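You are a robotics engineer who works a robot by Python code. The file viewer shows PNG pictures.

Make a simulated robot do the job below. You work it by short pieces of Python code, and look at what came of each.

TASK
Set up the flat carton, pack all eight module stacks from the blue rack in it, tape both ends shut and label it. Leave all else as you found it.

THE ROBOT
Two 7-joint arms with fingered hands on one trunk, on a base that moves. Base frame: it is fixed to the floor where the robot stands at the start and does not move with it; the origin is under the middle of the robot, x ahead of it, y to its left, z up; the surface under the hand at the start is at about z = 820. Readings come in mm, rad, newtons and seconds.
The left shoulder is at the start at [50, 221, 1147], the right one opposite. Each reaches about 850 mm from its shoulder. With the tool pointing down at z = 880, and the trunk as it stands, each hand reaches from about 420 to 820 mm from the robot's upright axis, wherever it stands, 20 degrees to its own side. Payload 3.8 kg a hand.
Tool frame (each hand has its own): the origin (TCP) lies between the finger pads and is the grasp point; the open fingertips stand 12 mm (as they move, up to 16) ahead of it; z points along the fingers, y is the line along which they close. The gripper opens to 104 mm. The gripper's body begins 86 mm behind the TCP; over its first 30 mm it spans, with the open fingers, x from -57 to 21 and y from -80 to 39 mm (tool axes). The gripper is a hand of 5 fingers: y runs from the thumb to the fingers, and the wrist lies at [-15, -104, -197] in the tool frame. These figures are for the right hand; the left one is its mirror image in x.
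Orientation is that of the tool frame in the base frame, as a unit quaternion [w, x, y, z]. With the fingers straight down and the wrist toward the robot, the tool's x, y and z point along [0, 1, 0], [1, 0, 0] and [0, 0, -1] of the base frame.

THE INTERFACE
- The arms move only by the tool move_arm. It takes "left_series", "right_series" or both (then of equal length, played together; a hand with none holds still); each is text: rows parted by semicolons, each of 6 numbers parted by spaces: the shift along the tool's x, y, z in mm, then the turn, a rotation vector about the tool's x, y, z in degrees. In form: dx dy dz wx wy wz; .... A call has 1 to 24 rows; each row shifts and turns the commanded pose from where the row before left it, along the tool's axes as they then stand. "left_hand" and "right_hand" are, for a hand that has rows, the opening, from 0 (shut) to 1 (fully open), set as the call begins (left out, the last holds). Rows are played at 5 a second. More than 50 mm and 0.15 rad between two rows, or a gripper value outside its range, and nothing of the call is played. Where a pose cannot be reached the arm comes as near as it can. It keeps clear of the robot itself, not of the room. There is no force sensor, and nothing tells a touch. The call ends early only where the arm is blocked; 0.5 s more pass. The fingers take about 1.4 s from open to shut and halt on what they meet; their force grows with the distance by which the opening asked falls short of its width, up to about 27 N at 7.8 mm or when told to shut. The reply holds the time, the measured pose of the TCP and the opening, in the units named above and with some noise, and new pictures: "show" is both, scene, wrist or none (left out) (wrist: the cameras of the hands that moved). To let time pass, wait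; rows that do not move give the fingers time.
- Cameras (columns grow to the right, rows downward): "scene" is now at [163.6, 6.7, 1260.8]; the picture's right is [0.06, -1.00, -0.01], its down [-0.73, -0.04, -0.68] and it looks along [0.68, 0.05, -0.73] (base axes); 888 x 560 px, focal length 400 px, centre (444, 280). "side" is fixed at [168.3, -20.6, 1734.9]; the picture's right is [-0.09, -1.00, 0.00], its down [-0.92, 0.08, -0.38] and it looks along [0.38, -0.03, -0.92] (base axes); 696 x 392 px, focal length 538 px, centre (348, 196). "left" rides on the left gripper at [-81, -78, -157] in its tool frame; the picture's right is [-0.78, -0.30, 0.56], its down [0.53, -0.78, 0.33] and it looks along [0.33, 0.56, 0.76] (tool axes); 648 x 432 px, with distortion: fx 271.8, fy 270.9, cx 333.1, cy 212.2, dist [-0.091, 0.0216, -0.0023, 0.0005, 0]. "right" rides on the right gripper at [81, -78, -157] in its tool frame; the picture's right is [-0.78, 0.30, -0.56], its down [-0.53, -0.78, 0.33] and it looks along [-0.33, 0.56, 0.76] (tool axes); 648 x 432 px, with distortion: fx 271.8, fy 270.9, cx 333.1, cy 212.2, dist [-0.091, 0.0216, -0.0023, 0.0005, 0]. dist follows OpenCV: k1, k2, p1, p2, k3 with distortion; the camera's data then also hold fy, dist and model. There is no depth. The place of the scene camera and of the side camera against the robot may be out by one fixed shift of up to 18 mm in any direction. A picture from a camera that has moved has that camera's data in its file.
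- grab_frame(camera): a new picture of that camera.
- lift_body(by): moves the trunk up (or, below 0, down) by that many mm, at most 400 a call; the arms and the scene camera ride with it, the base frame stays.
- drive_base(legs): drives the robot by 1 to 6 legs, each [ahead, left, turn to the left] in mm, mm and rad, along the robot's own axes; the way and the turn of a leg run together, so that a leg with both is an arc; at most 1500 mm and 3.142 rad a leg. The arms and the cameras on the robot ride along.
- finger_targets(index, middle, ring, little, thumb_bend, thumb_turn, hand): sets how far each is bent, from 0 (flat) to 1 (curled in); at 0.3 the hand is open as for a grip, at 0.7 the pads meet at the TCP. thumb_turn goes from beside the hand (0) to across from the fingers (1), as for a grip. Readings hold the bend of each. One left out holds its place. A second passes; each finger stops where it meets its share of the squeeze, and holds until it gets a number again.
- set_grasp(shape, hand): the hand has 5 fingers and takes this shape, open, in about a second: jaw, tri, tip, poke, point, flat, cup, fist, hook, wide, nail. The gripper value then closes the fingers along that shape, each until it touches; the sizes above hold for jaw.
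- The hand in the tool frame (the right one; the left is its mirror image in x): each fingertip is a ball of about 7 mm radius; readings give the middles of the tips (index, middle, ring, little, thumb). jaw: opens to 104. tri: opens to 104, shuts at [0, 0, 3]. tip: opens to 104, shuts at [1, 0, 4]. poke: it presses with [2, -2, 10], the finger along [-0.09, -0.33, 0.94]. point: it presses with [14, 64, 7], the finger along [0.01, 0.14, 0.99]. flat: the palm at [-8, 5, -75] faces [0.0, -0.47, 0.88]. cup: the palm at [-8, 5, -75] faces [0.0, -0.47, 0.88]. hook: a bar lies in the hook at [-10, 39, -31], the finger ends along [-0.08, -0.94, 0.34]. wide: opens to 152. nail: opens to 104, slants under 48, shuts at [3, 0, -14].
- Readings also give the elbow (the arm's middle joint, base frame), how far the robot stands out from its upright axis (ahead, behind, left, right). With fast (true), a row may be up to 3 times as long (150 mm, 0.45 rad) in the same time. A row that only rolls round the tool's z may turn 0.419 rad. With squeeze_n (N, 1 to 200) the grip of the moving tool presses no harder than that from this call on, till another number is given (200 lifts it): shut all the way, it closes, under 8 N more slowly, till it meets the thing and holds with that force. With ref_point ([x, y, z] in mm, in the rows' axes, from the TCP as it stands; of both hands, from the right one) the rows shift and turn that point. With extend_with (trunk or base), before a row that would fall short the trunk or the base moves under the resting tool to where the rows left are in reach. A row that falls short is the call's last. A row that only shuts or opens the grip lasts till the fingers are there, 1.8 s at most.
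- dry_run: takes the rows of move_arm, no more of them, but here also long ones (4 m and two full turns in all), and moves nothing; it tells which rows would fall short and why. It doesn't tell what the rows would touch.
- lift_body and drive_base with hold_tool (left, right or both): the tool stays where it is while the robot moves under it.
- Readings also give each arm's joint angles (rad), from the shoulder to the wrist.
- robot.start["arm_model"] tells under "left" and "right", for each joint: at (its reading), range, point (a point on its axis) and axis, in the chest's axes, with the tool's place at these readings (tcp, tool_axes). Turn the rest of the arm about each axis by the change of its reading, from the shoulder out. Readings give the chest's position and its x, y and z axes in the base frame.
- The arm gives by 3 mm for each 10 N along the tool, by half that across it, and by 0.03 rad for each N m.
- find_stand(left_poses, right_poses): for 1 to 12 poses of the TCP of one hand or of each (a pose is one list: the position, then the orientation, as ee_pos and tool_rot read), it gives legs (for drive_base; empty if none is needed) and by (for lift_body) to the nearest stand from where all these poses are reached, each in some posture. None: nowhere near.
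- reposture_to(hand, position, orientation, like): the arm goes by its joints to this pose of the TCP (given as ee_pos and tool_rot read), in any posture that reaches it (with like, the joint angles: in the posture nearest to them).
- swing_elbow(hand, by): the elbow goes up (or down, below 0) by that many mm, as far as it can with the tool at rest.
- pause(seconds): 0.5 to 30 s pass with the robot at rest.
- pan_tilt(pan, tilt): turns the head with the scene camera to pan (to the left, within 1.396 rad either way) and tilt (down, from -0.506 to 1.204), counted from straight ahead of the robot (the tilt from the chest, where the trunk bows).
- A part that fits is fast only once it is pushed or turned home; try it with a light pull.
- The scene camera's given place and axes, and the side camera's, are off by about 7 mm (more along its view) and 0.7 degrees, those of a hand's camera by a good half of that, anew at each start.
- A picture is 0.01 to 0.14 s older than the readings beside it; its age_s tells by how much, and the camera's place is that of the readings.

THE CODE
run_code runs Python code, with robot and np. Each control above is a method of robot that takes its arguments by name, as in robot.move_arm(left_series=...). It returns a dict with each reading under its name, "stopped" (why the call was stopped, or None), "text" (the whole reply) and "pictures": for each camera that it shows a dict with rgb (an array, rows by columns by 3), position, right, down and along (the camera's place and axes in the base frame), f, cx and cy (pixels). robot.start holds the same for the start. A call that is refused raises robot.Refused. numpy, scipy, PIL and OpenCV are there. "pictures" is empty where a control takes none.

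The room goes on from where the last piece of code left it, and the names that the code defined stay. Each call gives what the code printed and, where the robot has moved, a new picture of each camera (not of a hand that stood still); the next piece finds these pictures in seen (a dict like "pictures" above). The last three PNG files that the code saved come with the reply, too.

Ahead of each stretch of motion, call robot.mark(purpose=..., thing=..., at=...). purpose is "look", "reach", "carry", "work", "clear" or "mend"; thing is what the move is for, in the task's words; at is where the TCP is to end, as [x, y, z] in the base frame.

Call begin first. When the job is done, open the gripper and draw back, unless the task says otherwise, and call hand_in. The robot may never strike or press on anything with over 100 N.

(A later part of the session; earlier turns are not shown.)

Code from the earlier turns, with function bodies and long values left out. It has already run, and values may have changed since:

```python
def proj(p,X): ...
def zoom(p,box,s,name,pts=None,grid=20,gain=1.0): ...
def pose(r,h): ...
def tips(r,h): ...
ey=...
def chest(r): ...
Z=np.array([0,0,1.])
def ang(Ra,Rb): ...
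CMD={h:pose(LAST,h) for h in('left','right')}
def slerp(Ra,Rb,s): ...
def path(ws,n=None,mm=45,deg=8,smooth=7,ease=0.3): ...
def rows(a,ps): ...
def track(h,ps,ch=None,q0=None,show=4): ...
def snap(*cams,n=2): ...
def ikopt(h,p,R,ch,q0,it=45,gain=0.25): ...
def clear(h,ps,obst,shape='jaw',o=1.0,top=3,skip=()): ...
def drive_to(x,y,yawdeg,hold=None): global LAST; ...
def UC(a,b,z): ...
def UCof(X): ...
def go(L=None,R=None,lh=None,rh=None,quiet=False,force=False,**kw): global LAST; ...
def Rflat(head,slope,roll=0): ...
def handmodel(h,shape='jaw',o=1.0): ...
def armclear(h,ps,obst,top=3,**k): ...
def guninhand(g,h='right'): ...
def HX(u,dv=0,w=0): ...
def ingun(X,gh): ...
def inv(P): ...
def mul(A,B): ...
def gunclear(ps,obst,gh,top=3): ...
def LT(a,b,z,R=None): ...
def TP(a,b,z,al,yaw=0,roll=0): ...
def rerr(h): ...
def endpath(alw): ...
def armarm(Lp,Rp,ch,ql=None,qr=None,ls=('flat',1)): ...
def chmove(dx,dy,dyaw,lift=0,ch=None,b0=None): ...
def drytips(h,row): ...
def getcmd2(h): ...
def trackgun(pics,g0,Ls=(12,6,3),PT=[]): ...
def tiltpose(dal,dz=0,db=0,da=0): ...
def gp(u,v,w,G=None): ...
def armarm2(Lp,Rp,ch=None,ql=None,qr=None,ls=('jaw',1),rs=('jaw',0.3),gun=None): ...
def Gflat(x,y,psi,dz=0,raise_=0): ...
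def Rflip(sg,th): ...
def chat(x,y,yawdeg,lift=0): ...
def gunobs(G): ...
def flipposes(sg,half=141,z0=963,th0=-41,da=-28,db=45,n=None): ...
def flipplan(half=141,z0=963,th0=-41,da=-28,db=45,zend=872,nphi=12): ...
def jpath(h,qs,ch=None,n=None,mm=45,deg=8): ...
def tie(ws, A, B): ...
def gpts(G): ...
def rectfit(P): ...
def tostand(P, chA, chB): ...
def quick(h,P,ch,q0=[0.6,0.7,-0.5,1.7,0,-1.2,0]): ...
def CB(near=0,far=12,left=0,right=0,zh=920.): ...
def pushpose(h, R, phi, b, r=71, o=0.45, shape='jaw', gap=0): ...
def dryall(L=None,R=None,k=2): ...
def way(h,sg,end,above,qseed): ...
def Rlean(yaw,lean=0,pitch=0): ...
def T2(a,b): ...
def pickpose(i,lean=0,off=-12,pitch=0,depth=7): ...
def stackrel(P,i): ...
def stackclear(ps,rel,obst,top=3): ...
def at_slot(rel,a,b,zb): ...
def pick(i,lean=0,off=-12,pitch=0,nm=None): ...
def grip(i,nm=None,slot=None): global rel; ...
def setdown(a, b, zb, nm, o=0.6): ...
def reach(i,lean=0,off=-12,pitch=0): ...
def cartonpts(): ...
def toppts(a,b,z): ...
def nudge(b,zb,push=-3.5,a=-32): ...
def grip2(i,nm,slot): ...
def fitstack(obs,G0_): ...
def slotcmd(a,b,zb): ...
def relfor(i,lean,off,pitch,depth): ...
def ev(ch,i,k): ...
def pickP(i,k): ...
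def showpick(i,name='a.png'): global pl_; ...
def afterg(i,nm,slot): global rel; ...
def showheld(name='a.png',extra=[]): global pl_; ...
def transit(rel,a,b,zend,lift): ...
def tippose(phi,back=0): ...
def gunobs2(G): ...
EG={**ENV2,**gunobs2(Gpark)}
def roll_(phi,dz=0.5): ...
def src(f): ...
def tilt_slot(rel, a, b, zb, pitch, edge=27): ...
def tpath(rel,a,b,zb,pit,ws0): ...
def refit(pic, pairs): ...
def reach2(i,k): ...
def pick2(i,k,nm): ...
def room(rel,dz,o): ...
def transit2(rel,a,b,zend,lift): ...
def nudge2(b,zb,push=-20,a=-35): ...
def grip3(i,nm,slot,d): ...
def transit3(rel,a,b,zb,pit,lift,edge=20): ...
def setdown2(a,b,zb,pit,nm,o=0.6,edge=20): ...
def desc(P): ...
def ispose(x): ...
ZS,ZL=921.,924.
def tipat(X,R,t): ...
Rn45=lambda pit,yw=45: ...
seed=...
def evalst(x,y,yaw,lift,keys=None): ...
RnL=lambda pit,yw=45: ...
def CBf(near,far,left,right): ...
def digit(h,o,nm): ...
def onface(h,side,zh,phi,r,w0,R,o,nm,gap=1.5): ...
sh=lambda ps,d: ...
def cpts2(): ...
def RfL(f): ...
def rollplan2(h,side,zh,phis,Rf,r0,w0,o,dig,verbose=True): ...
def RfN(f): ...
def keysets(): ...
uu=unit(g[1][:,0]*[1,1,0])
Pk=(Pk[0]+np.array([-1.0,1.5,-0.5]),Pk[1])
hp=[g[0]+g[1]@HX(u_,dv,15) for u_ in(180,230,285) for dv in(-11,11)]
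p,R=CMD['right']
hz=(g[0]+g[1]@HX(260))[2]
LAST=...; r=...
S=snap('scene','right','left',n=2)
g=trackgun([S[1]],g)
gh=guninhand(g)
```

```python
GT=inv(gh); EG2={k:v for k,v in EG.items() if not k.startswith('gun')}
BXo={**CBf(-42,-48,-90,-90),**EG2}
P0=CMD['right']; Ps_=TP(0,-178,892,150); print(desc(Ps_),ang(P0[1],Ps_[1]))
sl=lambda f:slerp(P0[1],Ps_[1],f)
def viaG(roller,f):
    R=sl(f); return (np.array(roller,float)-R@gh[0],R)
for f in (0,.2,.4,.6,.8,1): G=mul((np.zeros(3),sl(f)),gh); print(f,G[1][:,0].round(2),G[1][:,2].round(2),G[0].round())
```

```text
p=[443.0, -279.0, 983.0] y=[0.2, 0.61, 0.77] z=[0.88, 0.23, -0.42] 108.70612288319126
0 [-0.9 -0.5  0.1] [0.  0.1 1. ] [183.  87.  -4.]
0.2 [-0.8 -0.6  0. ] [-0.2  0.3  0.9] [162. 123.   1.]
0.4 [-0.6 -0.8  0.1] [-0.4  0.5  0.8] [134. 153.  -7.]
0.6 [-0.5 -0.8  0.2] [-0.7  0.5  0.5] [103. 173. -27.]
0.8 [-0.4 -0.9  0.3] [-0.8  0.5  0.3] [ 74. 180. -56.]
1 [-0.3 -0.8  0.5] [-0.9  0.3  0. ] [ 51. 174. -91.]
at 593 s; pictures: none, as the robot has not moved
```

```python
ws=[P0,(P0[0]+[-8,-4,70],sl(0.02)),(np.array([575,340,1045.]),sl(0.15)),(np.array([505,90,1100.]),sl(0.42)),(np.array([462,-170,1120.]),sl(0.75)),(Ps_[0]+Z*95-ey*14,sl(.97)),Ps_]
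Rps=path(ws,smooth=14,mm=42); print(len(Rps))
gunclear(Rps[2:],BXo,gh,5); clear('right',Rps[2:],BXo,'jaw',0.3); armclear('right',Rps,BXo); q_,w_,m_=track('right',Rps,show=4); print(q_,w_,m_)
K=[(0,-143,882,157),(0,-143,922,160),(0,-138,934,115),(0,-125,937,78),(0,20,937,72),(0,60,937,55),(0,125,937,50),(0,140,933,30),(0,143,920,22),(0,143,870,22),(0,143,870,66)]
tp=path([Ps_]+[TP(*k) for k in K],smooth=1); print(track('right',tp,q0=q_,show=4)[1:])
gunclear(tp,EG2,gh,3); clear('right',tp,{**CBf(-90,-90,-90,-90),**EG2},'jaw',0.3)
dryall(R=Rps)
```

```text
28
gun clear: [((16, 46, 17), 'nearF'), ((26, 0, 21), 'farF'), ((32, 43, 25), 'table'), ((34, 2, 25), 'rightW'), ((37, 3, 24), 'rightF')]
right clear: [((63, 'lit', 7), 'nearF'), ((94, 'ring', 8), 'farF'), ((105, 'ring', 0), 'table')]
right arm clear: [((116, 3, 6), 'nearF'), ((116, 3, 6), 'nearW'), ((120, 3, 6), 'rightF')]
right 0 [659.6 489.4 893. ] [0.66, 0.01, -0.83, 1.36, -0.41, -1.43, 2.07] e 0 0 elb [ 300.  226. 1000.] wr [ 488.  493. 1037.]
right 4 [620.1 423.4 983.7] [0.58, 0.21, -0.78, 1.86, -0.39, -1.64, 1.82] e 0 0 elb [292. 162. 989.] wr [ 439.  427. 1116.]
right 8 [ 565.3  305.1 1052.6] [0.39, 0.58, -0.58, 2.38, -0.28, -1.67, 1.59] e 0 0 elb [252.  48. 998.] wr [ 372.  305. 1165.]
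right 12 [ 522.6  152.7 1086.2] [-0.47, 0.86, 0.48, 2.47, 0.31, -0.86, 1.2] e 48 7 elb [  96.  -64. 1061.] wr [ 365.   98. 1162.]
right 16 [ 489.    -6.5 1107.4] [-1.09, 0.55, 1.15, 2.42, 1.34, -0.23, 0.03] e 0 0 elb [ -53.  -33. 1123.] wr [ 274.  -45. 1158.]
right 20 [ 463.4 -160.5 1116.7] [-0.51, 0.53, 1.3, 1.78, 2.14, -1.03, -1.21] e 0 0 elb [  34.  -17. 1026.] wr [ 253. -233. 1142.]
right 24 [ 441.  -283.1 1066.7] [-0.2, 0.99, 1.27, 0.68, 2.22, -1.73, -1.98] e 0 0 elb [ 142.  -86. 1095.] wr [ 248. -397. 1077.]
right 27 [ 443.3 -279.   982.8] [0.11, 1.19, 0.35, 0.07, 2.72, -1.93, -2.43] e 18 1 elb [ 204.  -90. 1132.] wr [ 258. -390. 1007.]
[ 0.1  1.2  0.4  0.1  2.7 -1.9 -2.4] 15.92074132338449 0.04000000000000001
right 0 [ 448.7 -262.6  960.4] [0.19, 1.13, 0.32, 0.07, 2.72, -1.95, -2.42] e 33 3 elb [ 212.  -82. 1118.] wr [ 275. -373.  977.]
right 4 [ 461.7 -223.1 1027.5] [0.31, 1.23, 0.01, 0.07, 2.82, -1.97, -2.43] e 27 8 elb [ 223.  -88. 1143.] wr [ 298. -390. 1036.]
right 8 [ 481.4 -163.4 1108.4] [1.4, 1.34, -1.34, 0.07, 2.82, -1.97, -2.46] e 83 20 elb [ 265.  -83. 1214.] wr [ 388. -388. 1196.]
right 12 [ 516.4  -56.7 1132.1] [1.97, 0.99, -2.3, 0.07, 2.82, -1.97, -2.36] e 127 37 elb [ 337.  -24. 1270.] wr [ 549. -268. 1332.]
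right 16 [ 567.6   99.  1134.2] [1.97, 0.47, -2.53, 0.07, 2.82, -1.97, -1.92] e 124 49 elb [ 402.  106. 1295.] wr [ 700.    5. 1394.]
right 20 [ 622.2  264.9 1104. ] [1.75, -0.21, -1.43, 0.07, 1.01, -1.72, -1.27] e 95 30 elb [ 383.  310. 1265.] wr [ 688.  427. 1301.]
right 24 [ 655.2  365.5 1023.4] [1.52, -0.36, -2.51, 0.07, 1.73, -1.63, -1.2] e 49 17 elb [ 363.  338. 1177.] wr [ 647.  502. 1147.]
right 28 [645.1 334.6 993.6] [1.52, -0.36, -2.53, 0.07, 1.85, -1.5, -1.14] e 56 18 elb [ 363.  337. 1176.] wr [ 646.  502. 1145.]
right 32 [ 626.6  278.2 1048.2] [1.64, -0.36, -2.53, 0.07, 1.91, -1.56, -0.99] e 109 33 elb [ 367.  338. 1206.] wr [ 652.  503. 1211.]
right 33 [ 622.6  266.1 1060. ] [1.66, -0.36, -2.53, 0.07, 1.92, -1.57, -0.96] e 122 36 elb [ 368.  338. 1213.] wr [ 653.  503. 1226.]
(np.float64(51.2829407060298), np.float64(0.03999999999999998))
gun clear: [((15, 43, 0), 'table'), ((103, 61, 26), 'sign'), ((151, 62, 4), 'label')]
right clear: [((98, 'mid', 26), 'table'), ((111, 'wrist', 1), 'table2'), ((117, 'ring', 26), 'sign')]
right hand would fall short: row 6, 7, 8, 9, 10, 11, 12, 13, 14 (row 6: joint 4 at its end (1 is at the shoulder); short by 67.0 mm and 0.122 rad; the last pose is in reach with the trunk moved by -50.0 mm; with extend_with the robot looks for a place from which the rows are in reach)
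at 593 s; pictures: scene, side
```

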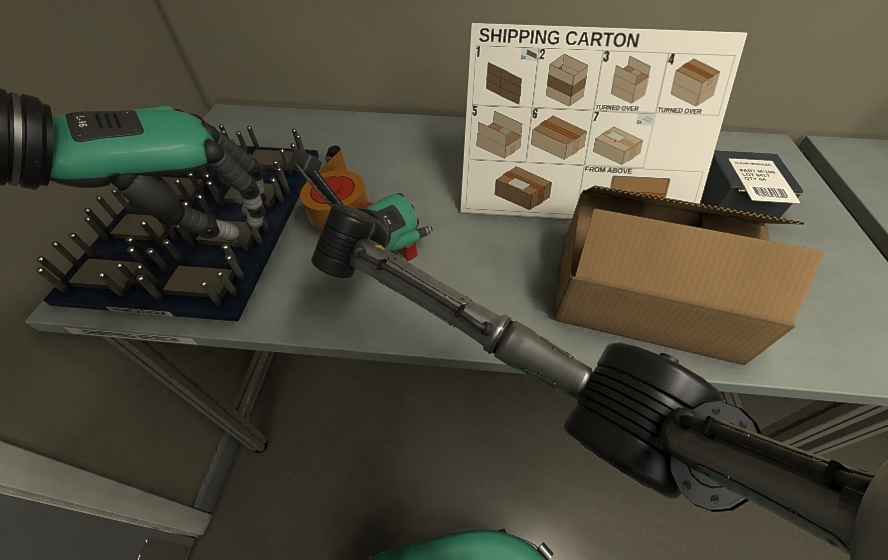

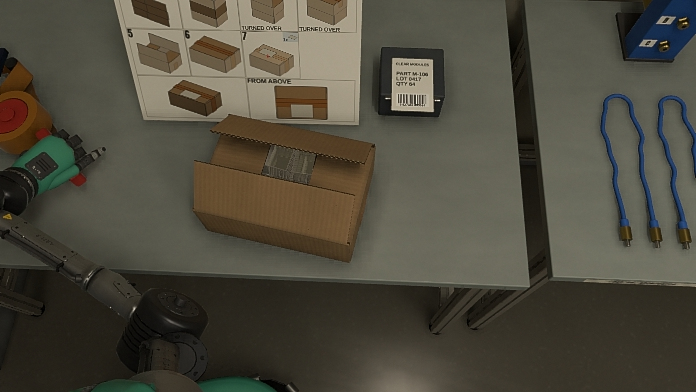

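```python
def keysets():
    KR={'tp':TP(0,-165,890,152),'t0':TP(0,-143,882,158),'t0b':TP(0,-143,920,160),'t1':TP(0,-138,934,110),'t2':TP(0,-110,937,78),'t3':TP(0,40,937,60),'t4':TP(0,135,937,38),'t5':TP(0,143,870,26),'t6':TP(0,143,870,62),'back':mul(Gflat(636,547.5,-90,0,4),GT)}
    KL={'p0':LT(25,60,1000,Rflat(-45,4,4)),'p1':LT(55,60,931,Rflat(-45,4,4)),'p2':LT(-54,45,926,Rflat(-25,8,2))}
    return KR,KL
KR,KL=keysets(); seed['tp']=seed['t0b']=seed['t0']=[0.3,0.8,0.0,1.0,2.6,-1.5,-1.9]
for st in [(56.4,387,10,0),(56.4,387,10,-70),(56.4,387,0,-40),(70,340,5,-40),(60,300,5,-40),(60,300,-5,-40),(30,250,0,-40),(30,300,15,-40),(20,340,15,-60)]:
    print(st,evalst(*st))
ch=chest(LAST)
for k,P_ in KR.items():
    q,m,pts=ikopt('right',P_[0],P_[1],ch,seed[k]); print(k,round(m,2),q.round(2),pts[5].round(),round(np.linalg.norm(pts[5]-pts[1])))
```

```text
(56.4, 387, 10, 0) {'tp': np.float64(-0.11), 't0': np.float64(-0.3), 't0b': np.float64(-0.08), 't1': 0.57, 't2': 0.28, 't3': 0.38, 't4': 0.45, 't5': 0.26, 't6': 0.57, 'back': 0.91, 'p0': 0.43, 'p1': 0.28, 'p2': 0.41}
(56.4, 387, 10, -70) {'tp': 0.23, 't0': 0.21, 't0b': 0.25, 't1': 0.51, 't2': 0.37, 't3': 0.45, 't4': 0.42, 't5': 0.18, 't6': 0.59, 'back': 0.78, 'p0': 0.45, 'p1': 0.34, 'p2': 0.4}
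(56.4, 387, 0, -40) {'tp': 0.22, 't0': 0.18, 't0b': 0.23, 't1': 0.66, 't2': 0.43, 't3': 0.57, 't4': 0.45, 't5': 0.24, 't6': 0.68, 'back': 1.01, 'p0': 0.65, 'p1': 0.56, 'p2': 0.55}
(70, 340, 5, -40) {'tp': 0.36, 't0': 0.34, 't0b': 0.36, 't1': 0.57, 't2': 0.25, 't3': 0.49, 't4': 0.42, 't5': 0.23, 't6': 0.62, 'back': 0.88, 'p0': 0.7, 'p1': 0.61, 'p2': 0.55}
(60, 300, 5, -40) {'tp': 0.45, 't0': 0.43, 't0b': 0.45, 't1': 0.45, 't2': 0.22, 't3': 0.56, 't4': 0.33, 't5': np.float64(-0.3), 't6': 0.63, 'back': 0.97, 'p0': 0.8, 'p1': 0.71, 'p2': 0.48}
(60, 300, -5, -40) {'tp': 0.5, 't0': 0.48, 't0b': 0.5, 't1': 0.52, 't2': 0.35, 't3': 0.63, 't4': 0.05, 't5': np.float64(-1.64), 't6': 0.58, 'back': 0.74, 'p0': 0.64, 'p1': 0.88, 'p2': 0.36}
(30, 250, 0, -40) {'tp': 0.6, 't0': 0.58, 't0b': 0.6, 't1': 0.41, 't2': 0.35, 't3': 0.62, 't4': np.float64(-1.14), 't5': np.float64(-1.47), 't6': 0.5, 'back': 0.67, 'p0': 0.77, 'p1': 0.91, 'p2': 0.4}
(30, 300, 15, -40) {'tp': 0.42, 't0': 0.4, 't0b': 0.42, 't1': 0.47, 't2': 0.21, 't3': 0.5, 't4': 0.4, 't5': 0.23, 't6': 0.59, 'back': 0.92, 'p0': 0.54, 'p1': 0.4, 'p2': 0.58}
(20, 340, 15, -60) {'tp': 0.35, 't0': 0.34, 't0b': 0.36, 't1': 0.56, 't2': 0.33, 't3': 0.5, 't4': 0.41, 't5': 0.25, 't6': 0.6, 'back': 0.9, 'p0': 0.4, 'p1': 0.26, 'p2': 0.45}
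tp -0.12 [-0.3  1.1  0.6  0.4  2.9 -1.8 -2.4] [ 247. -381.  986.] 619
t0 -0.53 [ 0.4  1.1  0.1  0.   2.7 -2.  -2.4] [ 330. -361.  991.] 621
t0b -0.08 [-0.2  1.   0.8  0.4  2.7 -1.8 -2.2] [ 250. -370.  964.] 619
t1 0.57 [-0.4  0.8  1.3  1.8  1.8 -1.4 -1.8] [ 314. -222. 1239.] 440
t2 0.28 [ 1.5  2.  -1.2  2.2  1.6 -0.9 -1.2] [ 383.  -12. 1306.] 327
t3 0.38 [ 1.9  1.1 -1.7  2.1  1.1 -1.4 -0.6] [ 465.  240. 1292.] 353
t4 0.45 [ 1.9  0.3 -1.9  1.5  1.2 -1.6 -0.6] [ 534.  449. 1229.] 493
t5 0.32 [ 1.5  0.1 -1.8  1.1  0.9 -1.7 -0.8] [ 554.  510. 1108.] 558
t6 0.57 [ 1.7  0.8 -1.7  1.9  0.9 -1.4 -0.4] [ 494.  326. 1228.] 399
back 0.91 [ 0.7  0.9 -1.   1.6  1.1 -0.6  0.8] [ 545.  200. 1010.] 475
at 593 s; pictures: none, as the robot has not moved
```

```python
res=[]
for x in (20,45,70):
  for y in (290,315,340):
    for yaw in (2,7,12):
        o=evalst(x,y,yaw,0,keys=('t0','t2','t5','p1','p2')); res.append((min(o.values()),x,y,yaw,o))
res.sort(key=lambda r:-r[0])
for r_ in res[:8]: print(r_)
```

```text
(0.26, 20, 340, 12, {'t0': 0.26, 't2': 0.29, 't5': 0.26, 'p1': 0.27, 'p2': 0.5})
(0.21, 45, 340, 12, {'t0': 0.26, 't2': 0.21, 't5': 0.29, 'p1': 0.36, 'p2': 0.52})
(0.18, 70, 340, 7, {'t0': 0.27, 't2': 0.18, 't5': 0.26, 'p1': 0.54, 'p2': 0.6})
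(0.17, 45, 315, 12, {'t0': 0.33, 't2': 0.17, 't5': 0.22, 'p1': 0.44, 'p2': 0.59})
(0.17, 45, 340, 7, {'t0': 0.28, 't2': 0.26, 't5': 0.17, 'p1': 0.49, 'p2': 0.58})
(0.13, 70, 315, 7, {'t0': 0.34, 't2': 0.14, 't5': 0.13, 'p1': 0.61, 'p2': 0.59})
(0.13, 70, 340, 12, {'t0': 0.24, 't2': 0.13, 't5': 0.23, 'p1': 0.43, 'p2': 0.54})
(0.09, 70, 315, 12, {'t0': 0.31, 't2': 0.09, 't5': 0.24, 'p1': 0.5, 'p2': 0.61})
at 593 s; pictures: none, as the robot has not moved
```

```python
ST4=(35,330,11); chN=chat(*ST4); ch=chest(LAST)
Ps_=TP(0,-168,893,150); Pm_=TP(0,0,1030,112)
sl=lambda f:slerp(P0[1],Pm_[1],f)
A1=path([P0,(P0[0]+[-6,-3,60],sl(0.03)),(np.array([615,425,1075.]),sl(0.25))],smooth=14,mm=42)
qa,w_,m_=track('right',A1,show=0); print(len(A1),qa,w_,m_)
PA=tostand(A1[-1],ch,chN); print(desc(PA))
def Rg_(roller,R): return (np.array(roller,float)-R@gh[0],R)
ws=[PA,(np.array([575,215,1170.]),sl(0.55)),Rg_(UC(35,10,1035),sl(.93)),TP(10,-140,1030,122),TP(0,-185,965,140),Ps_]
A2=path(ws,smooth=14,mm=42); print(len(A2))
gunclear(A1[2:]+A2,BXo,gh,5); clear('right',A2,BXo,'jaw',0.3); armclear('right',A2,BXo,ch=chN,q0=qa); q_,w_,m_=track('right',A2,ch=chN,q0=qa,show=3); print(q_,w_,m_)
tp=path([Ps_]+[TP(*k) for k in K],smooth=1); print(track('right',tp,ch=chN,q0=q_,show=4)[1:])
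```

```text
7 [ 0.8  0.3 -0.8  2.  -0.2 -1.7  1.4] 0.00311938913700636 0.2798560254745275
p=[593.0, 378.0, 1075.0] y=[0.84, -0.4, 0.37] z=[0.48, 0.2, -0.86]
24
gun clear: [((22, 0, 22), 'farF'), ((24, 3, 22), 'nearF'), ((25, 2, 28), 'rightW'), ((30, 2, 27), 'rightF'), ((33, 43, 28), 'table')]
right clear: [((135, 'thumb', 23), 'table'), ((143, 'thumb', 4), 'nearF'), ((147, 'wrist', 23), 'table2')]
right arm clear: [((92, 3, 1), 'nearF'), ((92, 3, 1), 'nearW'), ((97, 3, 1), 'rightF')]
right 0 [ 590.5  356.8 1087.4] [0.78, 0.35, -0.78, 2.06, -0.2, -1.72, 1.29] e 0 0 elb [ 320.   79. 1032.] wr [ 403.  343. 1209.]
right 3 [ 582.3  281.4 1131.3] [0.77, 0.63, -0.63, 2.27, 0.05, -1.63, 0.99] e 0 0 elb [ 312.   -1. 1057.] wr [ 391.  257. 1245.]
right 6 [ 573.6  188.  1173.5] [0.61, 1.06, -0.29, 2.4, 0.49, -1.33, 0.69] e 0 0 elb [ 255. -108. 1118.] wr [ 381.  148. 1281.]
right 9 [ 566.9   71.2 1191.6] [-0.26, 1.16, 0.74, 2.33, 1.06, -0.95, -0.08] e 0 0 elb [ 149. -154. 1131.] wr [ 379.   12. 1298.]
right 12 [ 553.   -49.5 1206. ] [-0.29, 1.01, 1.03, 2.06, 1.59, -1.12, -1.03] e 0 0 elb [ 125. -143. 1098.] wr [ 373. -126. 1314.]
right 15 [ 499.1 -157.8 1197.2] [-0.25, 0.87, 1.25, 1.81, 1.82, -1.41, -1.45] e 0 0 elb [ 111. -126. 1068.] wr [ 318. -251. 1291.]
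right 18 [ 461.7 -235.8 1128.7] [-0.2, 0.76, 1.32, 1.48, 1.95, -1.56, -1.72] e 0 0 elb [ 106. -106. 1042.] wr [ 277. -347. 1188.]
right 21 [ 446.7 -268.8 1039.1] [-0.14, 0.71, 1.29, 1.14, 2.03, -1.66, -1.94] e 0 0 elb [ 114.  -94. 1028.] wr [ 259. -388. 1065.]
right 23 [ 446.5 -269.5  983.8] [-0.08, 0.7, 1.25, 0.92, 2.04, -1.72, -2.08] e 0 0 elb [ 127.  -90. 1025.] wr [ 258. -390.  993.]
[-0.1  0.7  1.3  0.9  2.  -1.7 -2.1] 0.014325774005941929 0.10450819132528677
right 0 [ 449.9 -259.1  959.6] [-0.03, 0.67, 1.23, 0.83, 2.06, -1.74, -2.11] e 0 0 elb [ 135.  -83. 1019.] wr [ 262. -380.  954.]
right 4 [ 462.  -222.4 1028.4] [-0.13, 0.56, 1.25, 1.36, 1.98, -1.58, -1.89] e 0 0 elb [ 106.  -64. 1000.] wr [ 274. -341. 1057.]
right 8 [ 481.6 -162.8 1109.2] [-0.28, 0.67, 1.22, 1.86, 1.74, -1.44, -1.67] e 0 0 elb [  85.  -92. 1027.] wr [ 304. -251. 1214.]
right 12 [ 516.7  -56.  1132.3] [-0.39, 0.97, 1.01, 2.23, 1.34, -1.37, -1.3] e 0 0 elb [ 107. -141. 1094.] wr [ 362.  -76. 1292.]
right 16 [ 567.9   99.9 1134.2] [-0.39, 1.83, 0.64, 2.23, 1.24, -1.09, -0.59] e 0 0 elb [ 219. -143. 1301.] wr [ 424.  115. 1305.]
right 20 [ 622.4  265.5 1103.9] [-1.11, 2.53, 1.24, 1.78, 1.2, -1.39, -0.49] e 9 3 elb [ 369.   21. 1319.] wr [ 492.  323. 1277.]
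right 24 [ 655.3  365.6 1023. ] [-1.11, 2.53, 1.09, 1.84, 1.14, -1.17, -0.68] e 99 31 elb [ 370.   20. 1315.] wr [ 481.  315. 1221.]
right 28 [645.1 334.5 993.7] [-1.11, 2.53, 1.01, 1.84, 1.13, -1.07, -0.5] e 74 22 elb [ 370.   19. 1313.] wr [ 486.  304. 1197.]
right 32 [ 626.6  278.2 1048.2] [-1.11, 2.53, 1.09, 1.82, 1.12, -1.16, -0.29] e 8 2 elb [ 370.   20. 1315.] wr [ 490.  313. 1225.]
right 33 [ 622.6  266.1 1060. ] [-1.07, 2.49, 1.07, 1.85, 1.11, -1.14, -0.23] e 0 0 elb [ 363.    9. 1322.] wr [ 486.  302. 1234.]
(np.float64(37.97731303099293), np.float64(0.040000000000000036))
at 593 s; pictures: none, as the robot has not moved
```

```python
armarm2([CMD['left']],A1,ls=('jaw',0.1),gun=gh)
robot.mark(purpose='carry',thing='tape gun',at=[float(x) for x in Ps_[0]])
go(R=A1,quiet=True)
r=drive_to(*ST4)
print(LAST['right_bend'],LAST['right_fingertips'])
S=snap('right',n=2); g=trackgun([S],mul(pose(LAST,'right'),gh)); gh=guninhand(g); GT=inv(gh); print(GT[0],GT[1].round(2).tolist())
armarm2([CMD['left']],[CMD['right']],ls=('flat',1),gun=gh)
```

```text
arm-arm (11, 'mid', 'wrist', 1)
left [ 446.9  533.7 1062.8] err [0. 0. 0.] 0.0deg w 9.1 q [1.15, 1.22, -1.06, 2.11, 1.76, -0.82, -0.46] elb [87.0, 834.0, 1187.0]
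right [ 595.4  381.6 1076.5] err [0. 0. 0.] 0.0deg w 16.4 q [0.82, 0.3, -0.84, 1.97, -0.2, -1.73, 1.42] elb [324.0, 92.0, 1038.0]
t 596.3 stopped None chest [26.4, 330.8, 1232.2] base [39.7, 329.4, 0.19]
[0.57, 0.56, 0.66, 0.14, 0.74, 1.0] [[6.7, 23.8, 5.0], [-11.6, 22.6, 6.7], [-28.3, 14.2, 0.0], [-49.7, 66.9, -26.8], [0.1, -7.8, 3.0]]
rms 0.21 []
rms 0.21 []
rms 0.21 []
[('core', 30), ('roller', 10)]
roller [  25.6  495.6 1043.8] u,v,w in carton axes [[-0.366, -0.905, 0.215], [0.856, -0.237, 0.46], [-0.365, 0.353, 0.862]] alpha 166.6
[199.8 -12.2  -5.5] [[-0.76, -0.15, -0.63], [-0.08, 0.99, -0.14], [0.65, -0.05, -0.76]]
arm-arm (55, 'idx', 'cam', 0)
at 596 s; pictures: scene, right, left, side
```

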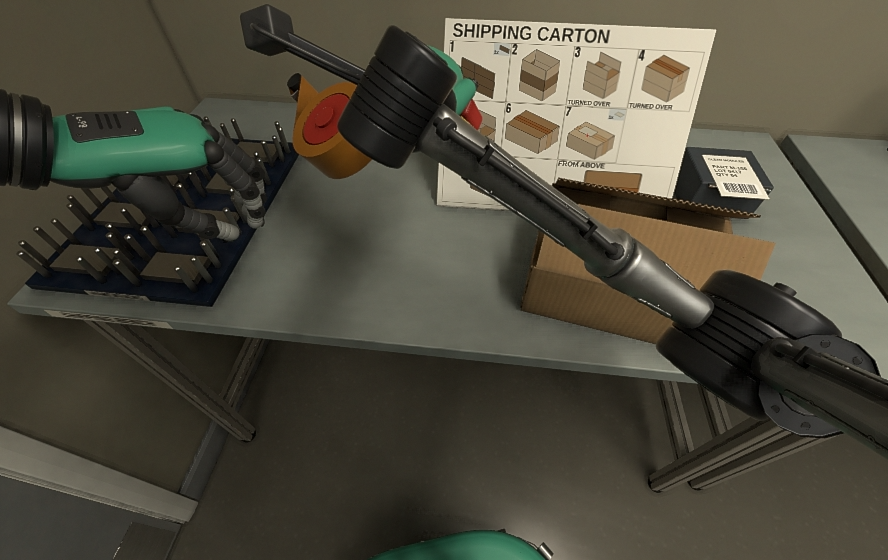

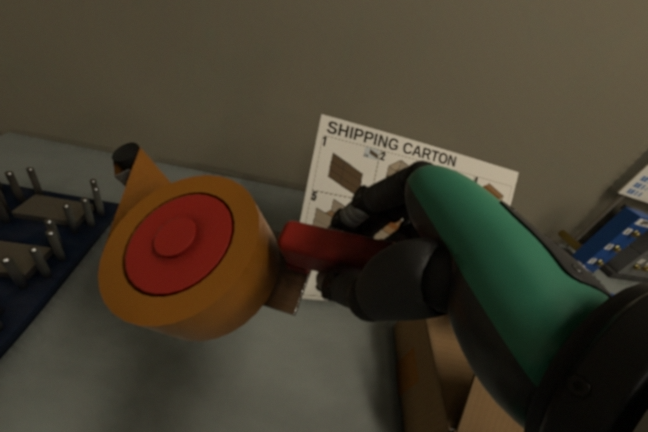

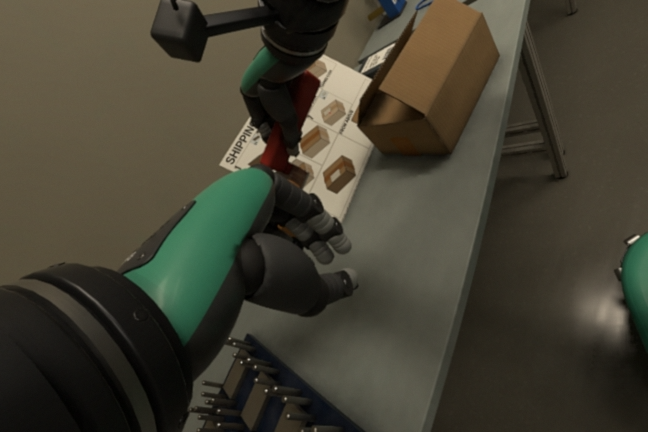

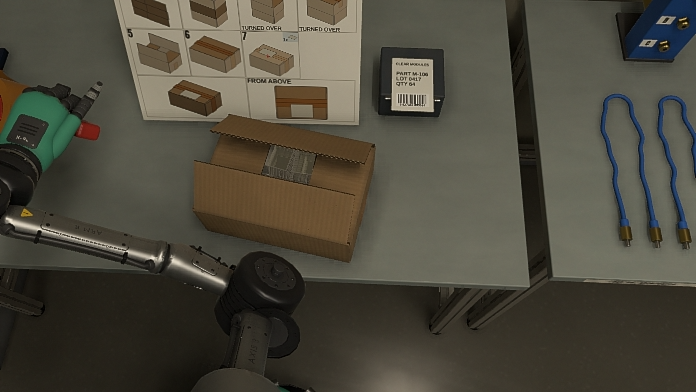

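```python
robot.mark(purpose='reach',thing='carton top long flaps',at=[float(x) for x in LT(35,62,1030,Rflat(-45,4,4))[0]])
LAST=robot.set_grasp(shape='flat',hand='left')
LAST=robot.pan_tilt(pan=-0.7,tilt=0.72)
print(LAST['left_fingertips'],LAST['left_bend'])
Rl=Rflat(-45,4,4)
Pe=LT(53,62,932); SLm,NLm=handmodel('left','flat',1); W=np.array([UCof(Pe[0]+Pe[1]@s[:3]) for s in SLm])
for nm in ('idx','mid','ring','lit','thumb','palm','wrist'):
    k=[i for i,n in enumerate(NLm) if n==nm]; j=k[int(np.argmin(W[k,2]-SLm[k,3]))]; print(nm,W[j].round(),round(W[j,2]-SLm[j,3],1),'tip',W[k[-1]].round())
print([UCof(Pe[0]+Pe[1]@np.array(t)).round().tolist() for t in LAST['left_fingertips']])
def edge2(phi): f=np.radians(phi); return -92+91*np.sin(f),ZL+91*np.cos(f)+1.5*np.sin(f)
Ldown=[LT(edge2(f)[0]+np.interp(f,[40,85],[66,54]),62,edge2(f)[1]+3) for f in(40,48,56,64,72,79,84)]+[Pe]
for P_,f in zip(Ldown,(42,48,56,64,72,79,84,90)): clear('left',[P_],CBf(-f,-max(f,48),-90,-90),'flat',1,2)
```

```text
[[-12.1, 97.2, -25.2], [10.9, 105.8, -19.5], [31.9, 97.6, -24.1], [54.9, 74.5, -37.1], [-40.1, 55.9, -47.1]] [0.0, 0.0, 0.0, 0.0, 0.7, 0.0]
idx [ 30.  54. 929.] 922.5 tip [ 30.  54. 929.]
mid [ 54.  62. 931.] 923.6 tip [ 54.  62. 931.]
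ring [ 62.  84. 934.] 926.7 tip [ 62.  84. 934.]
lit [ 60. 117. 936.] 928.6 tip [ 60. 117. 936.]
thumb [-38.  80. 935.] 924.8 tip [-24.  66. 933.]
palm [-28. 119. 949.] 933.8 tip [-43. 201. 960.]
wrist [-81. 200. 968.] 932.2 tip [-133.  249. 1007.]
[[30.0, 53.0, 931.0], [54.0, 62.0, 931.0], [62.0, 83.0, 933.0], [59.0, 118.0, 937.0], [-23.0, 66.0, 932.0]]
left clear: [((5, 'thumb', 0), 'nearF'), ((6, 'mid', 0), 'farF')]
left clear: [((0, 'idx', 0), 'farF'), ((3, 'thumb', 0), 'nearF')]
left clear: [((-4, 'idx', 0), 'farF'), ((3, 'thumb', 0), 'nearF')]
left clear: [((0, 'idx', 0), 'farF'), ((3, 'thumb', 0), 'nearF')]
left clear: [((1, 'idx', 0), 'farF'), ((2, 'thumb', 0), 'nearF')]
left clear: [((-1, 'idx', 0), 'farF'), ((0, 'thumb', 0), 'nearF')]
left clear: [((-4, 'idx', 0), 'farF'), ((-2, 'thumb', 0), 'nearF')]
left clear: [((-3, 'idx', 0), 'farF'), ((-1, 'thumb', 0), 'nearF')]
at 598 s; pictures: scene, left, side
```

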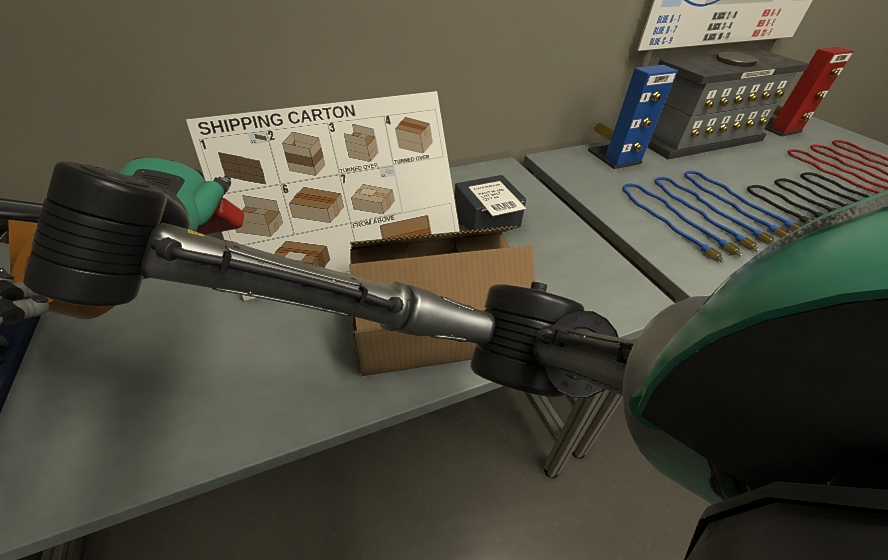

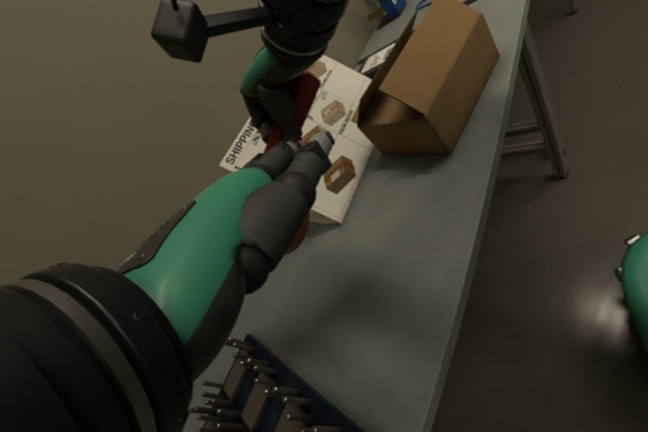

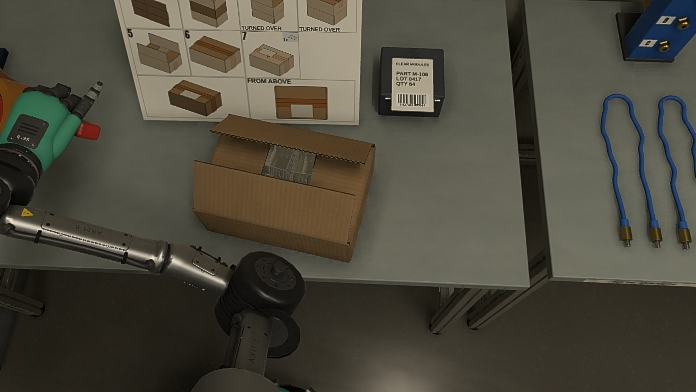

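```python
Ps_=TP(0,-168,895,150); PA=CMD['right']
ws=[PA,(np.array([575,215,1170.]),sl(0.55)),Rg_(UC(35,10,1037),sl(.93)),TP(10,-140,1032,122),TP(0,-187,968,140),Ps_]
A2=path(ws,smooth=14,mm=42); print(len(A2))
Lh=LT(42,62,1012); L0_=CMD['left']
Lw=path([L0_,((L0_[0]+Lh[0])/2+Z*22,slerp(L0_[1],Lh[1],.6)),(Lh[0]+Z*22+ey*25,Lh[1]),Lh],n=13,smooth=20)
Lps=[L0_]*(len(A2)-len(Lw))+Lw
gunclear(A2,BXo,gh,4); clear('left',Lw,BXo,'flat'); armarm2(Lps,A2,ls=('flat',1),gun=gh); print(track('left',Lw,show=0)[1:]); dryall(Lps,A2)
robot.mark(purpose='carry',thing='tape gun',at=[float(x) for x in Ps_[0]])
t=robot.dry_run(left_series=rows(CMD['left'],Lps[:24]),right_series=rows(CMD['right'],A2[:24]))['text']; print(t[:150])
```

```text
24
gun clear: [((24, 0, 17), 'farF'), ((24, 0, 23), 'rightW'), ((26, 3, 17), 'nearF'), ((30, 2, 22), 'rightF')]
left clear: [((13, 'thumb', 12), 'nearF'), ((17, 'idx', 12), 'farF'), ((80, 'idx', 12), 'leftF')]
arm-arm (66, 'idx', 'cam', 0)
(np.float64(0.0008796024544878086), np.float64(0.4109537532269987))
every row is in reach
every row is in reach
left fingertips at the last pose, as now bent (base frame): [[585.0, 107.0, 1010.0], [610.0, 108.0, 1011.0], [624.0, 125.0, 1013
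at 598 s; pictures: scene, side
```

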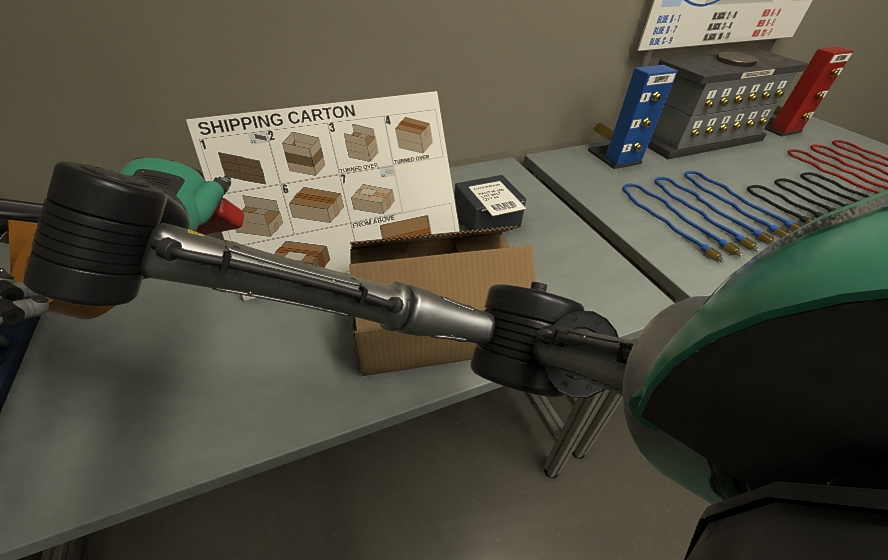

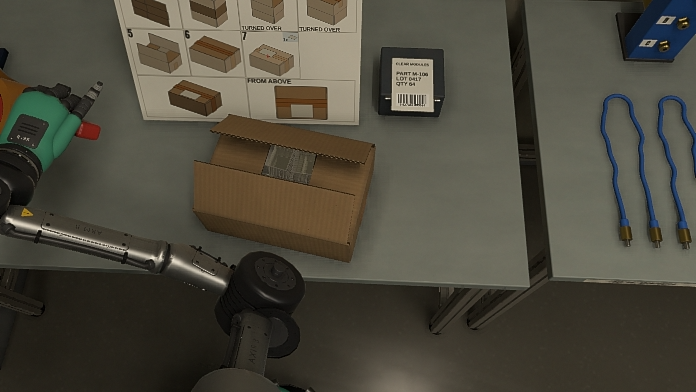

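```python
ws=[PA,(np.array([575,215,1175.]),sl(0.55)),Rg_(UC(35,10,1048),sl(.93)),TP(10,-140,1044,122),TP(0,-192,975,140),Ps_]
A2=path(ws,smooth=14,mm=42); Lps=[L0_]*(len(A2)-len(Lw))+Lw
go(R=A2[:11],quiet=True)
r=robot.finger_targets(middle=1.0,ring=1.0,little=1.0,hand='right'); LAST=r; print(r['right_bend'],r['right_fingertips'])
S=snap('right','scene',n=2); g=trackgun([S[0]],mul(pose(LAST,'right'),gh)); gh=guninhand(g); GT=inv(gh); print(GT[0],GT[1].round(2).tolist())
print(LAST['right_joint angles'])
```

```text
[0.57, 0.58, 0.7, 0.36, 0.74, 1.0] [[6.7, 23.8, 5.0], [-12.2, 20.0, 7.1], [-26.5, 9.9, -2.1], [-43.4, 52.8, -16.4], [1.4, -6.7, 2.6]]
rms 0.22 []
rms 0.25 []
rms 0.27 []
[('core', 30), ('roller', 10)]
roller [  18.4   98.8 1052. ] u,v,w in carton axes [[0.027, -0.588, 0.808], [0.256, 0.786, 0.563], [-0.966, 0.192, 0.171]] alpha 126.0
[204.7 -14.5  -7.3] [[-0.76, -0.17, -0.63], [-0.11, 0.98, -0.14], [0.64, -0.04, -0.77]]
[-0.089, 1.019, 0.763, 2.224, 1.265, -1.094, -0.538]
at 602 s; pictures: scene, right, side
```

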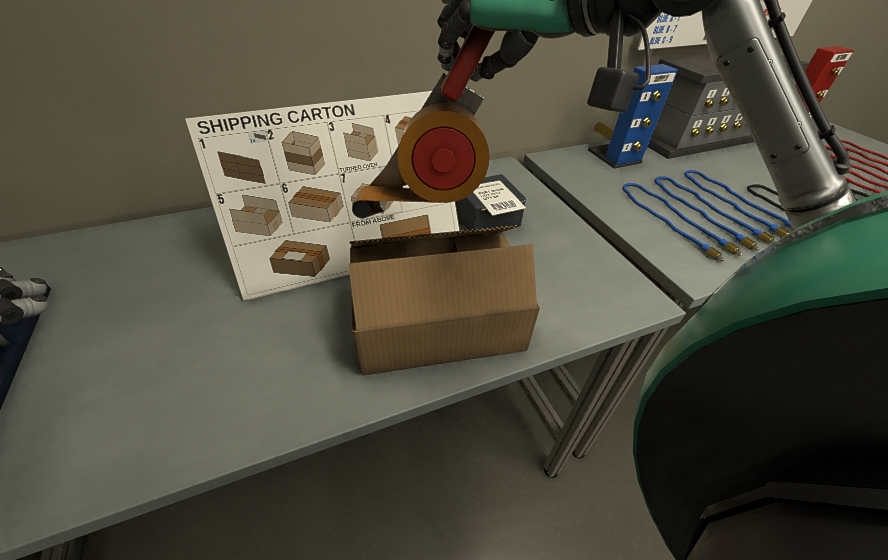

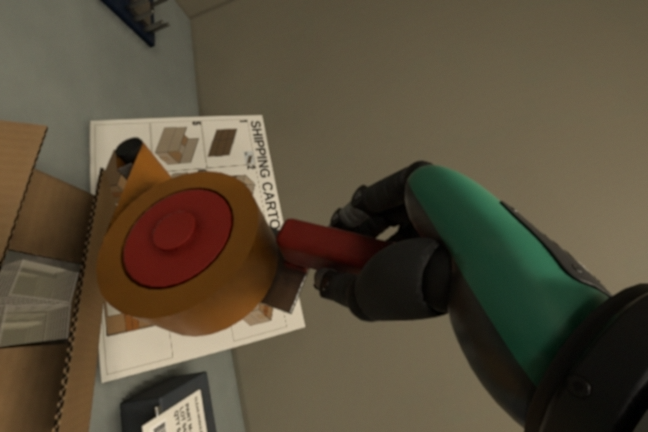

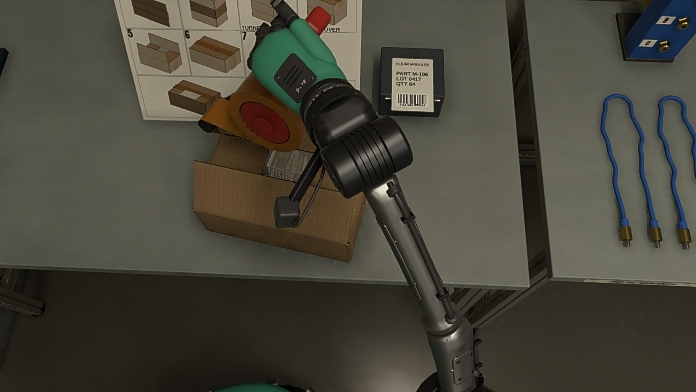

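```python
Ps_=TP(0,-168,895,150)
ws=[CMD['right'],TP(10,-140,1044,122),TP(0,-192,975,140),Ps_]
A3=path(ws,smooth=14,mm=42,n=14); Lw=path([L0_,((L0_[0]+Lh[0])/2+Z*22,slerp(L0_[1],Lh[1],.6)),(Lh[0]+Z*22+ey*25,Lh[1]),Lh],n=14,smooth=20)
gunclear(A3,BXo,gh,4); armarm2(Lw,A3,ls=('flat',1),gun=gh)
go(L=Lw,R=A3)
print(LAST['right_bend'],LAST['right_fingertips'])
S=snap('right','scene','side','left',n=2); g=trackgun(S[:3],mul(pose(LAST,'right'),gh)); gh=guninhand(g); GT=inv(gh); print(GT[0],GT[1].round(2).tolist())
for X in LAST['right_fingertips']: print(ingun(X,gh))
print(UCof(tips(LAST,'left')).round().tolist())
zoom(S[0],(20,90,330,350),4,'r.png',grid=10,gain=2.0)
```

```text
gun clear: [((24, 0, 13), 'rightW'), ((30, 2, 12), 'rightF'), ((32, 0, 7), 'farF'), ((32, 3, 7), 'nearF')]
arm-arm (232, 'idx', 'gun', 13)
left [564.3 184.8 948.5] err [-0.  -1.6 -0.8] 0.3deg w 0.0 q [1.13, 0.08, -1.34, 1.28, 1.24, -0.54, -0.31] elb [277.0, 596.0, 1096.0]
right [ 442.6 -273.3  984.8] err [-4.2 -0.5  0. ] 0.2deg w 16.2 q [0.01, 0.66, 1.36, 0.96, 1.87, -1.76, -2.01] elb [138.0, -78.0, 1018.0]
t 605.7 stopped None chest [25.0, 328.8, 1233.1] base [39.7, 329.6, 0.19]
[0.58, 0.58, 0.7, 0.39, 0.73, 1.0] [[6.9, 22.5, 4.8], [-12.2, 20.0, 7.1], [-26.6, 10.5, -2.1], [-42.5, 49.8, -15.0], [-0.4, -7.7, 2.3]]
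rms 1.34 []
rms 0.86 []
rms 0.86 []
[('core', 30), ('roller', 7), ('core', 30), ('roller', 9), ('core', 28), ('roller', 9)]
roller [  -7.2 -176.4  890.1] u,v,w in carton axes [[-0.005, -0.856, 0.516], [-0.09, 0.515, 0.853], [-0.996, -0.042, -0.08]] alpha 148.9
[201.2 -11.8 -10.7] [[-0.76, -0.15, -0.63], [-0.03, 0.98, -0.19], [0.65, -0.13, -0.75]]
[191.1  14.4 -12.7]
[204.1  10.3 -26.5]
[221.2   0.9 -27.7]
[241.   40.1 -33.4]
[198.8 -15.8 -11.6]
[[20.0, 51.0, 1010.0], [43.0, 60.0, 1010.0], [52.0, 82.0, 1012.0], [49.0, 117.0, 1016.0], [-33.0, 65.0, 1011.0]]
at 606 s; pictures: scene, right, left, side, r.png
```

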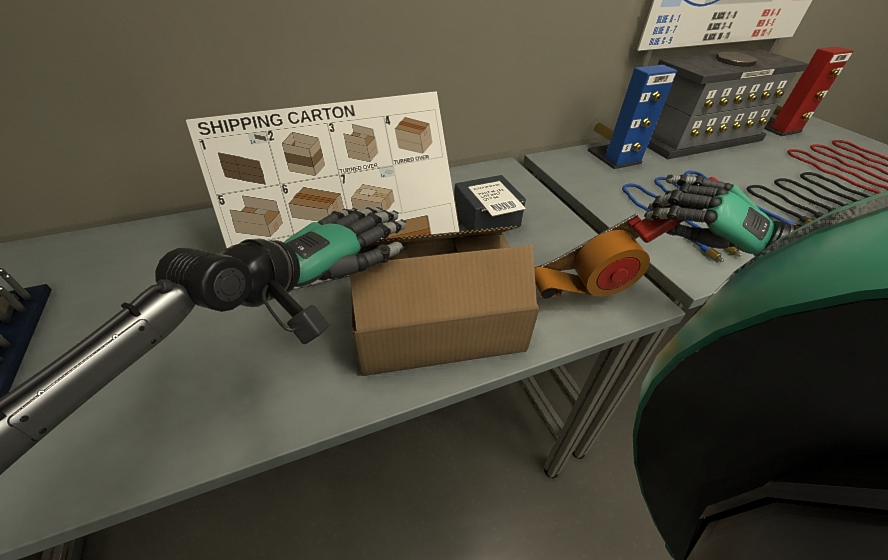

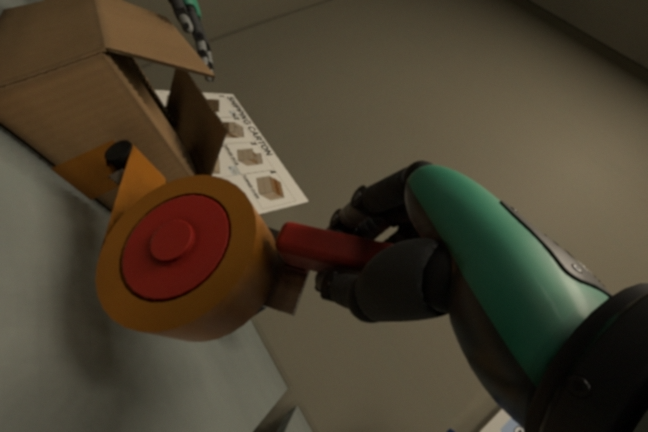

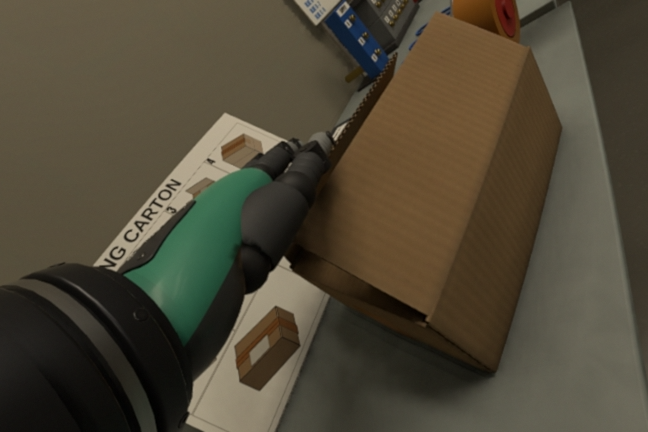

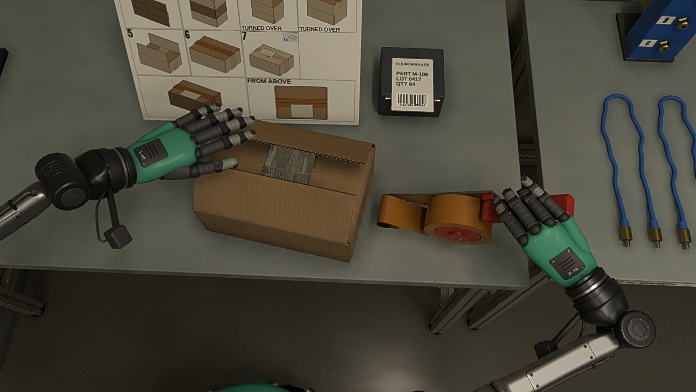

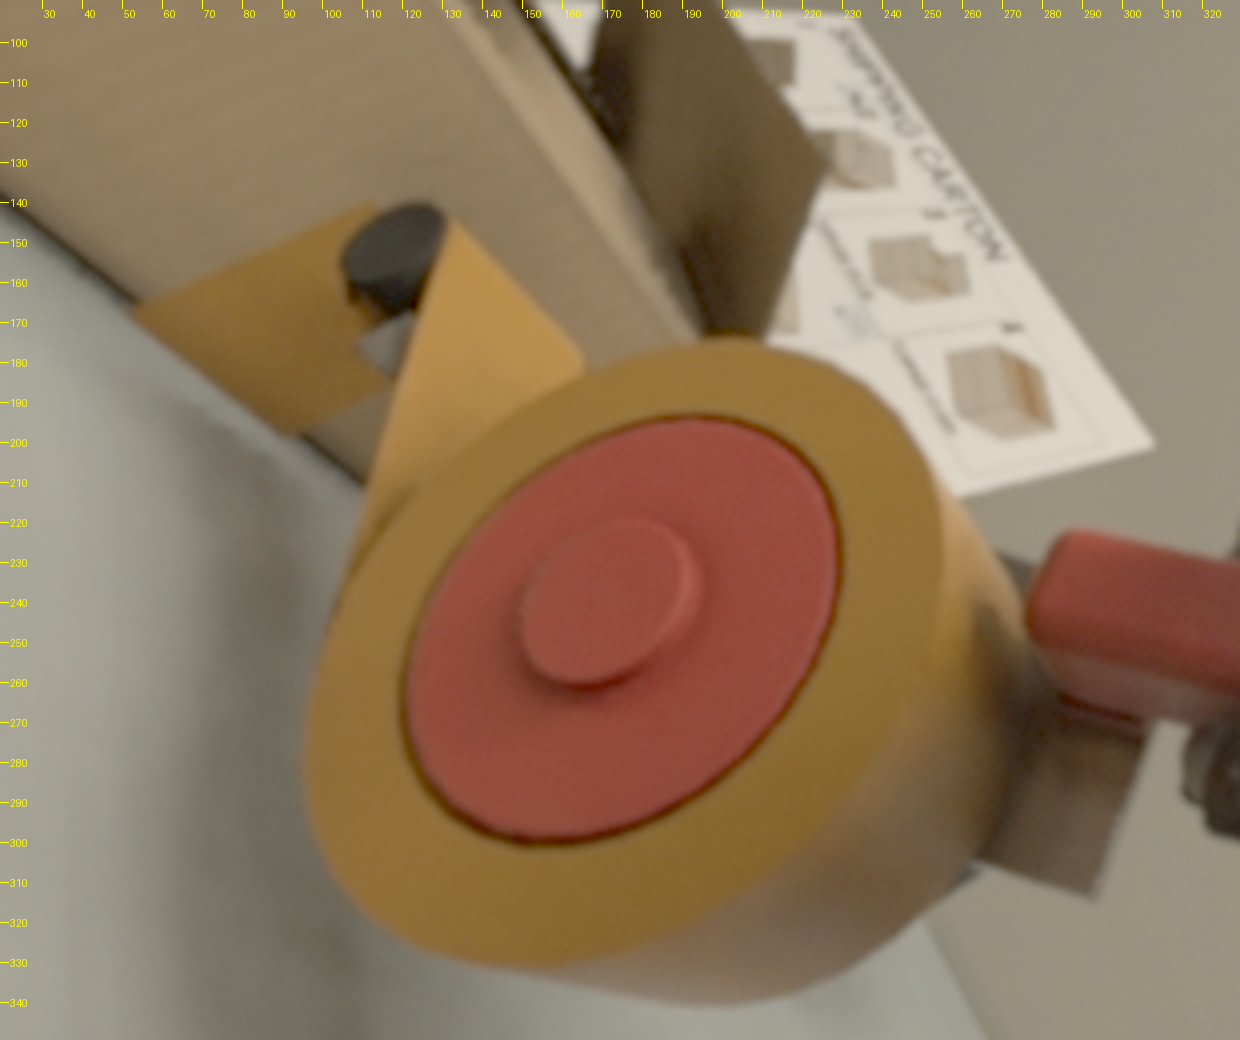

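```python
Ldown=[LT(a_,62,edge2(f)[1]+3) for a_,f in zip((44,48,52,54,55,55,55),(40,48,56,64,72,79,84))]+[LT(55,62,932),LT(55,62,928)]
robot.mark(purpose='work',thing='carton top long flaps',at=[float(x) for x in Ldown[-1][0]])
go(L=Ldown)
print(UCof(tips(LAST,'left')).round(1).tolist(),rerr('left'))
S=snap('right','scene','side','left',n=3)
cs=[UC(a,b,z) for z in(925,820) for a in(-93,0,93) for b in(-131.5,131.5)]
zoom(S[0],(0,0,324,300),3.5,'r.png',grid=20,gain=1.6,pts=proj(S[0],cs)); zoom(S[2],(170,90,520,280),3.4,'d.png',grid=10,gain=1.4,pts=proj(S[2],cs)); zoom(S[1],(320,190,680,390),3.4,'s.png',grid=10,gain=1.4,pts=proj(S[1],cs))
```

```text
left [576.  180.2 871.3] err [-0.7 -2.1  6. ] 1.3deg w 0.0 q [1.02, -0.03, -1.35, 1.01, 1.49, -0.42, -0.71] elb [266.0, 566.0, 1070.0]
right [ 442.1 -273.6  985.2] err [-4.7 -0.8  0.4] 0.2deg w 16.2 q [0.01, 0.66, 1.36, 0.96, 1.87, -1.76, -2.01] elb [138.0, -78.0, 1018.0]
t 608.0 stopped None chest [23.4, 328.4, 1232.0] base [39.7, 329.6, 0.19]
[[30.1, 52.0, 934.6], [55.0, 61.2, 934.7], [63.2, 82.6, 936.6], [60.8, 117.4, 940.0], [-21.4, 64.7, 936.6]] [-1.1 -0.5  0. ]
at 608 s; pictures: scene, left, side, r.png, d.png, s.png
```

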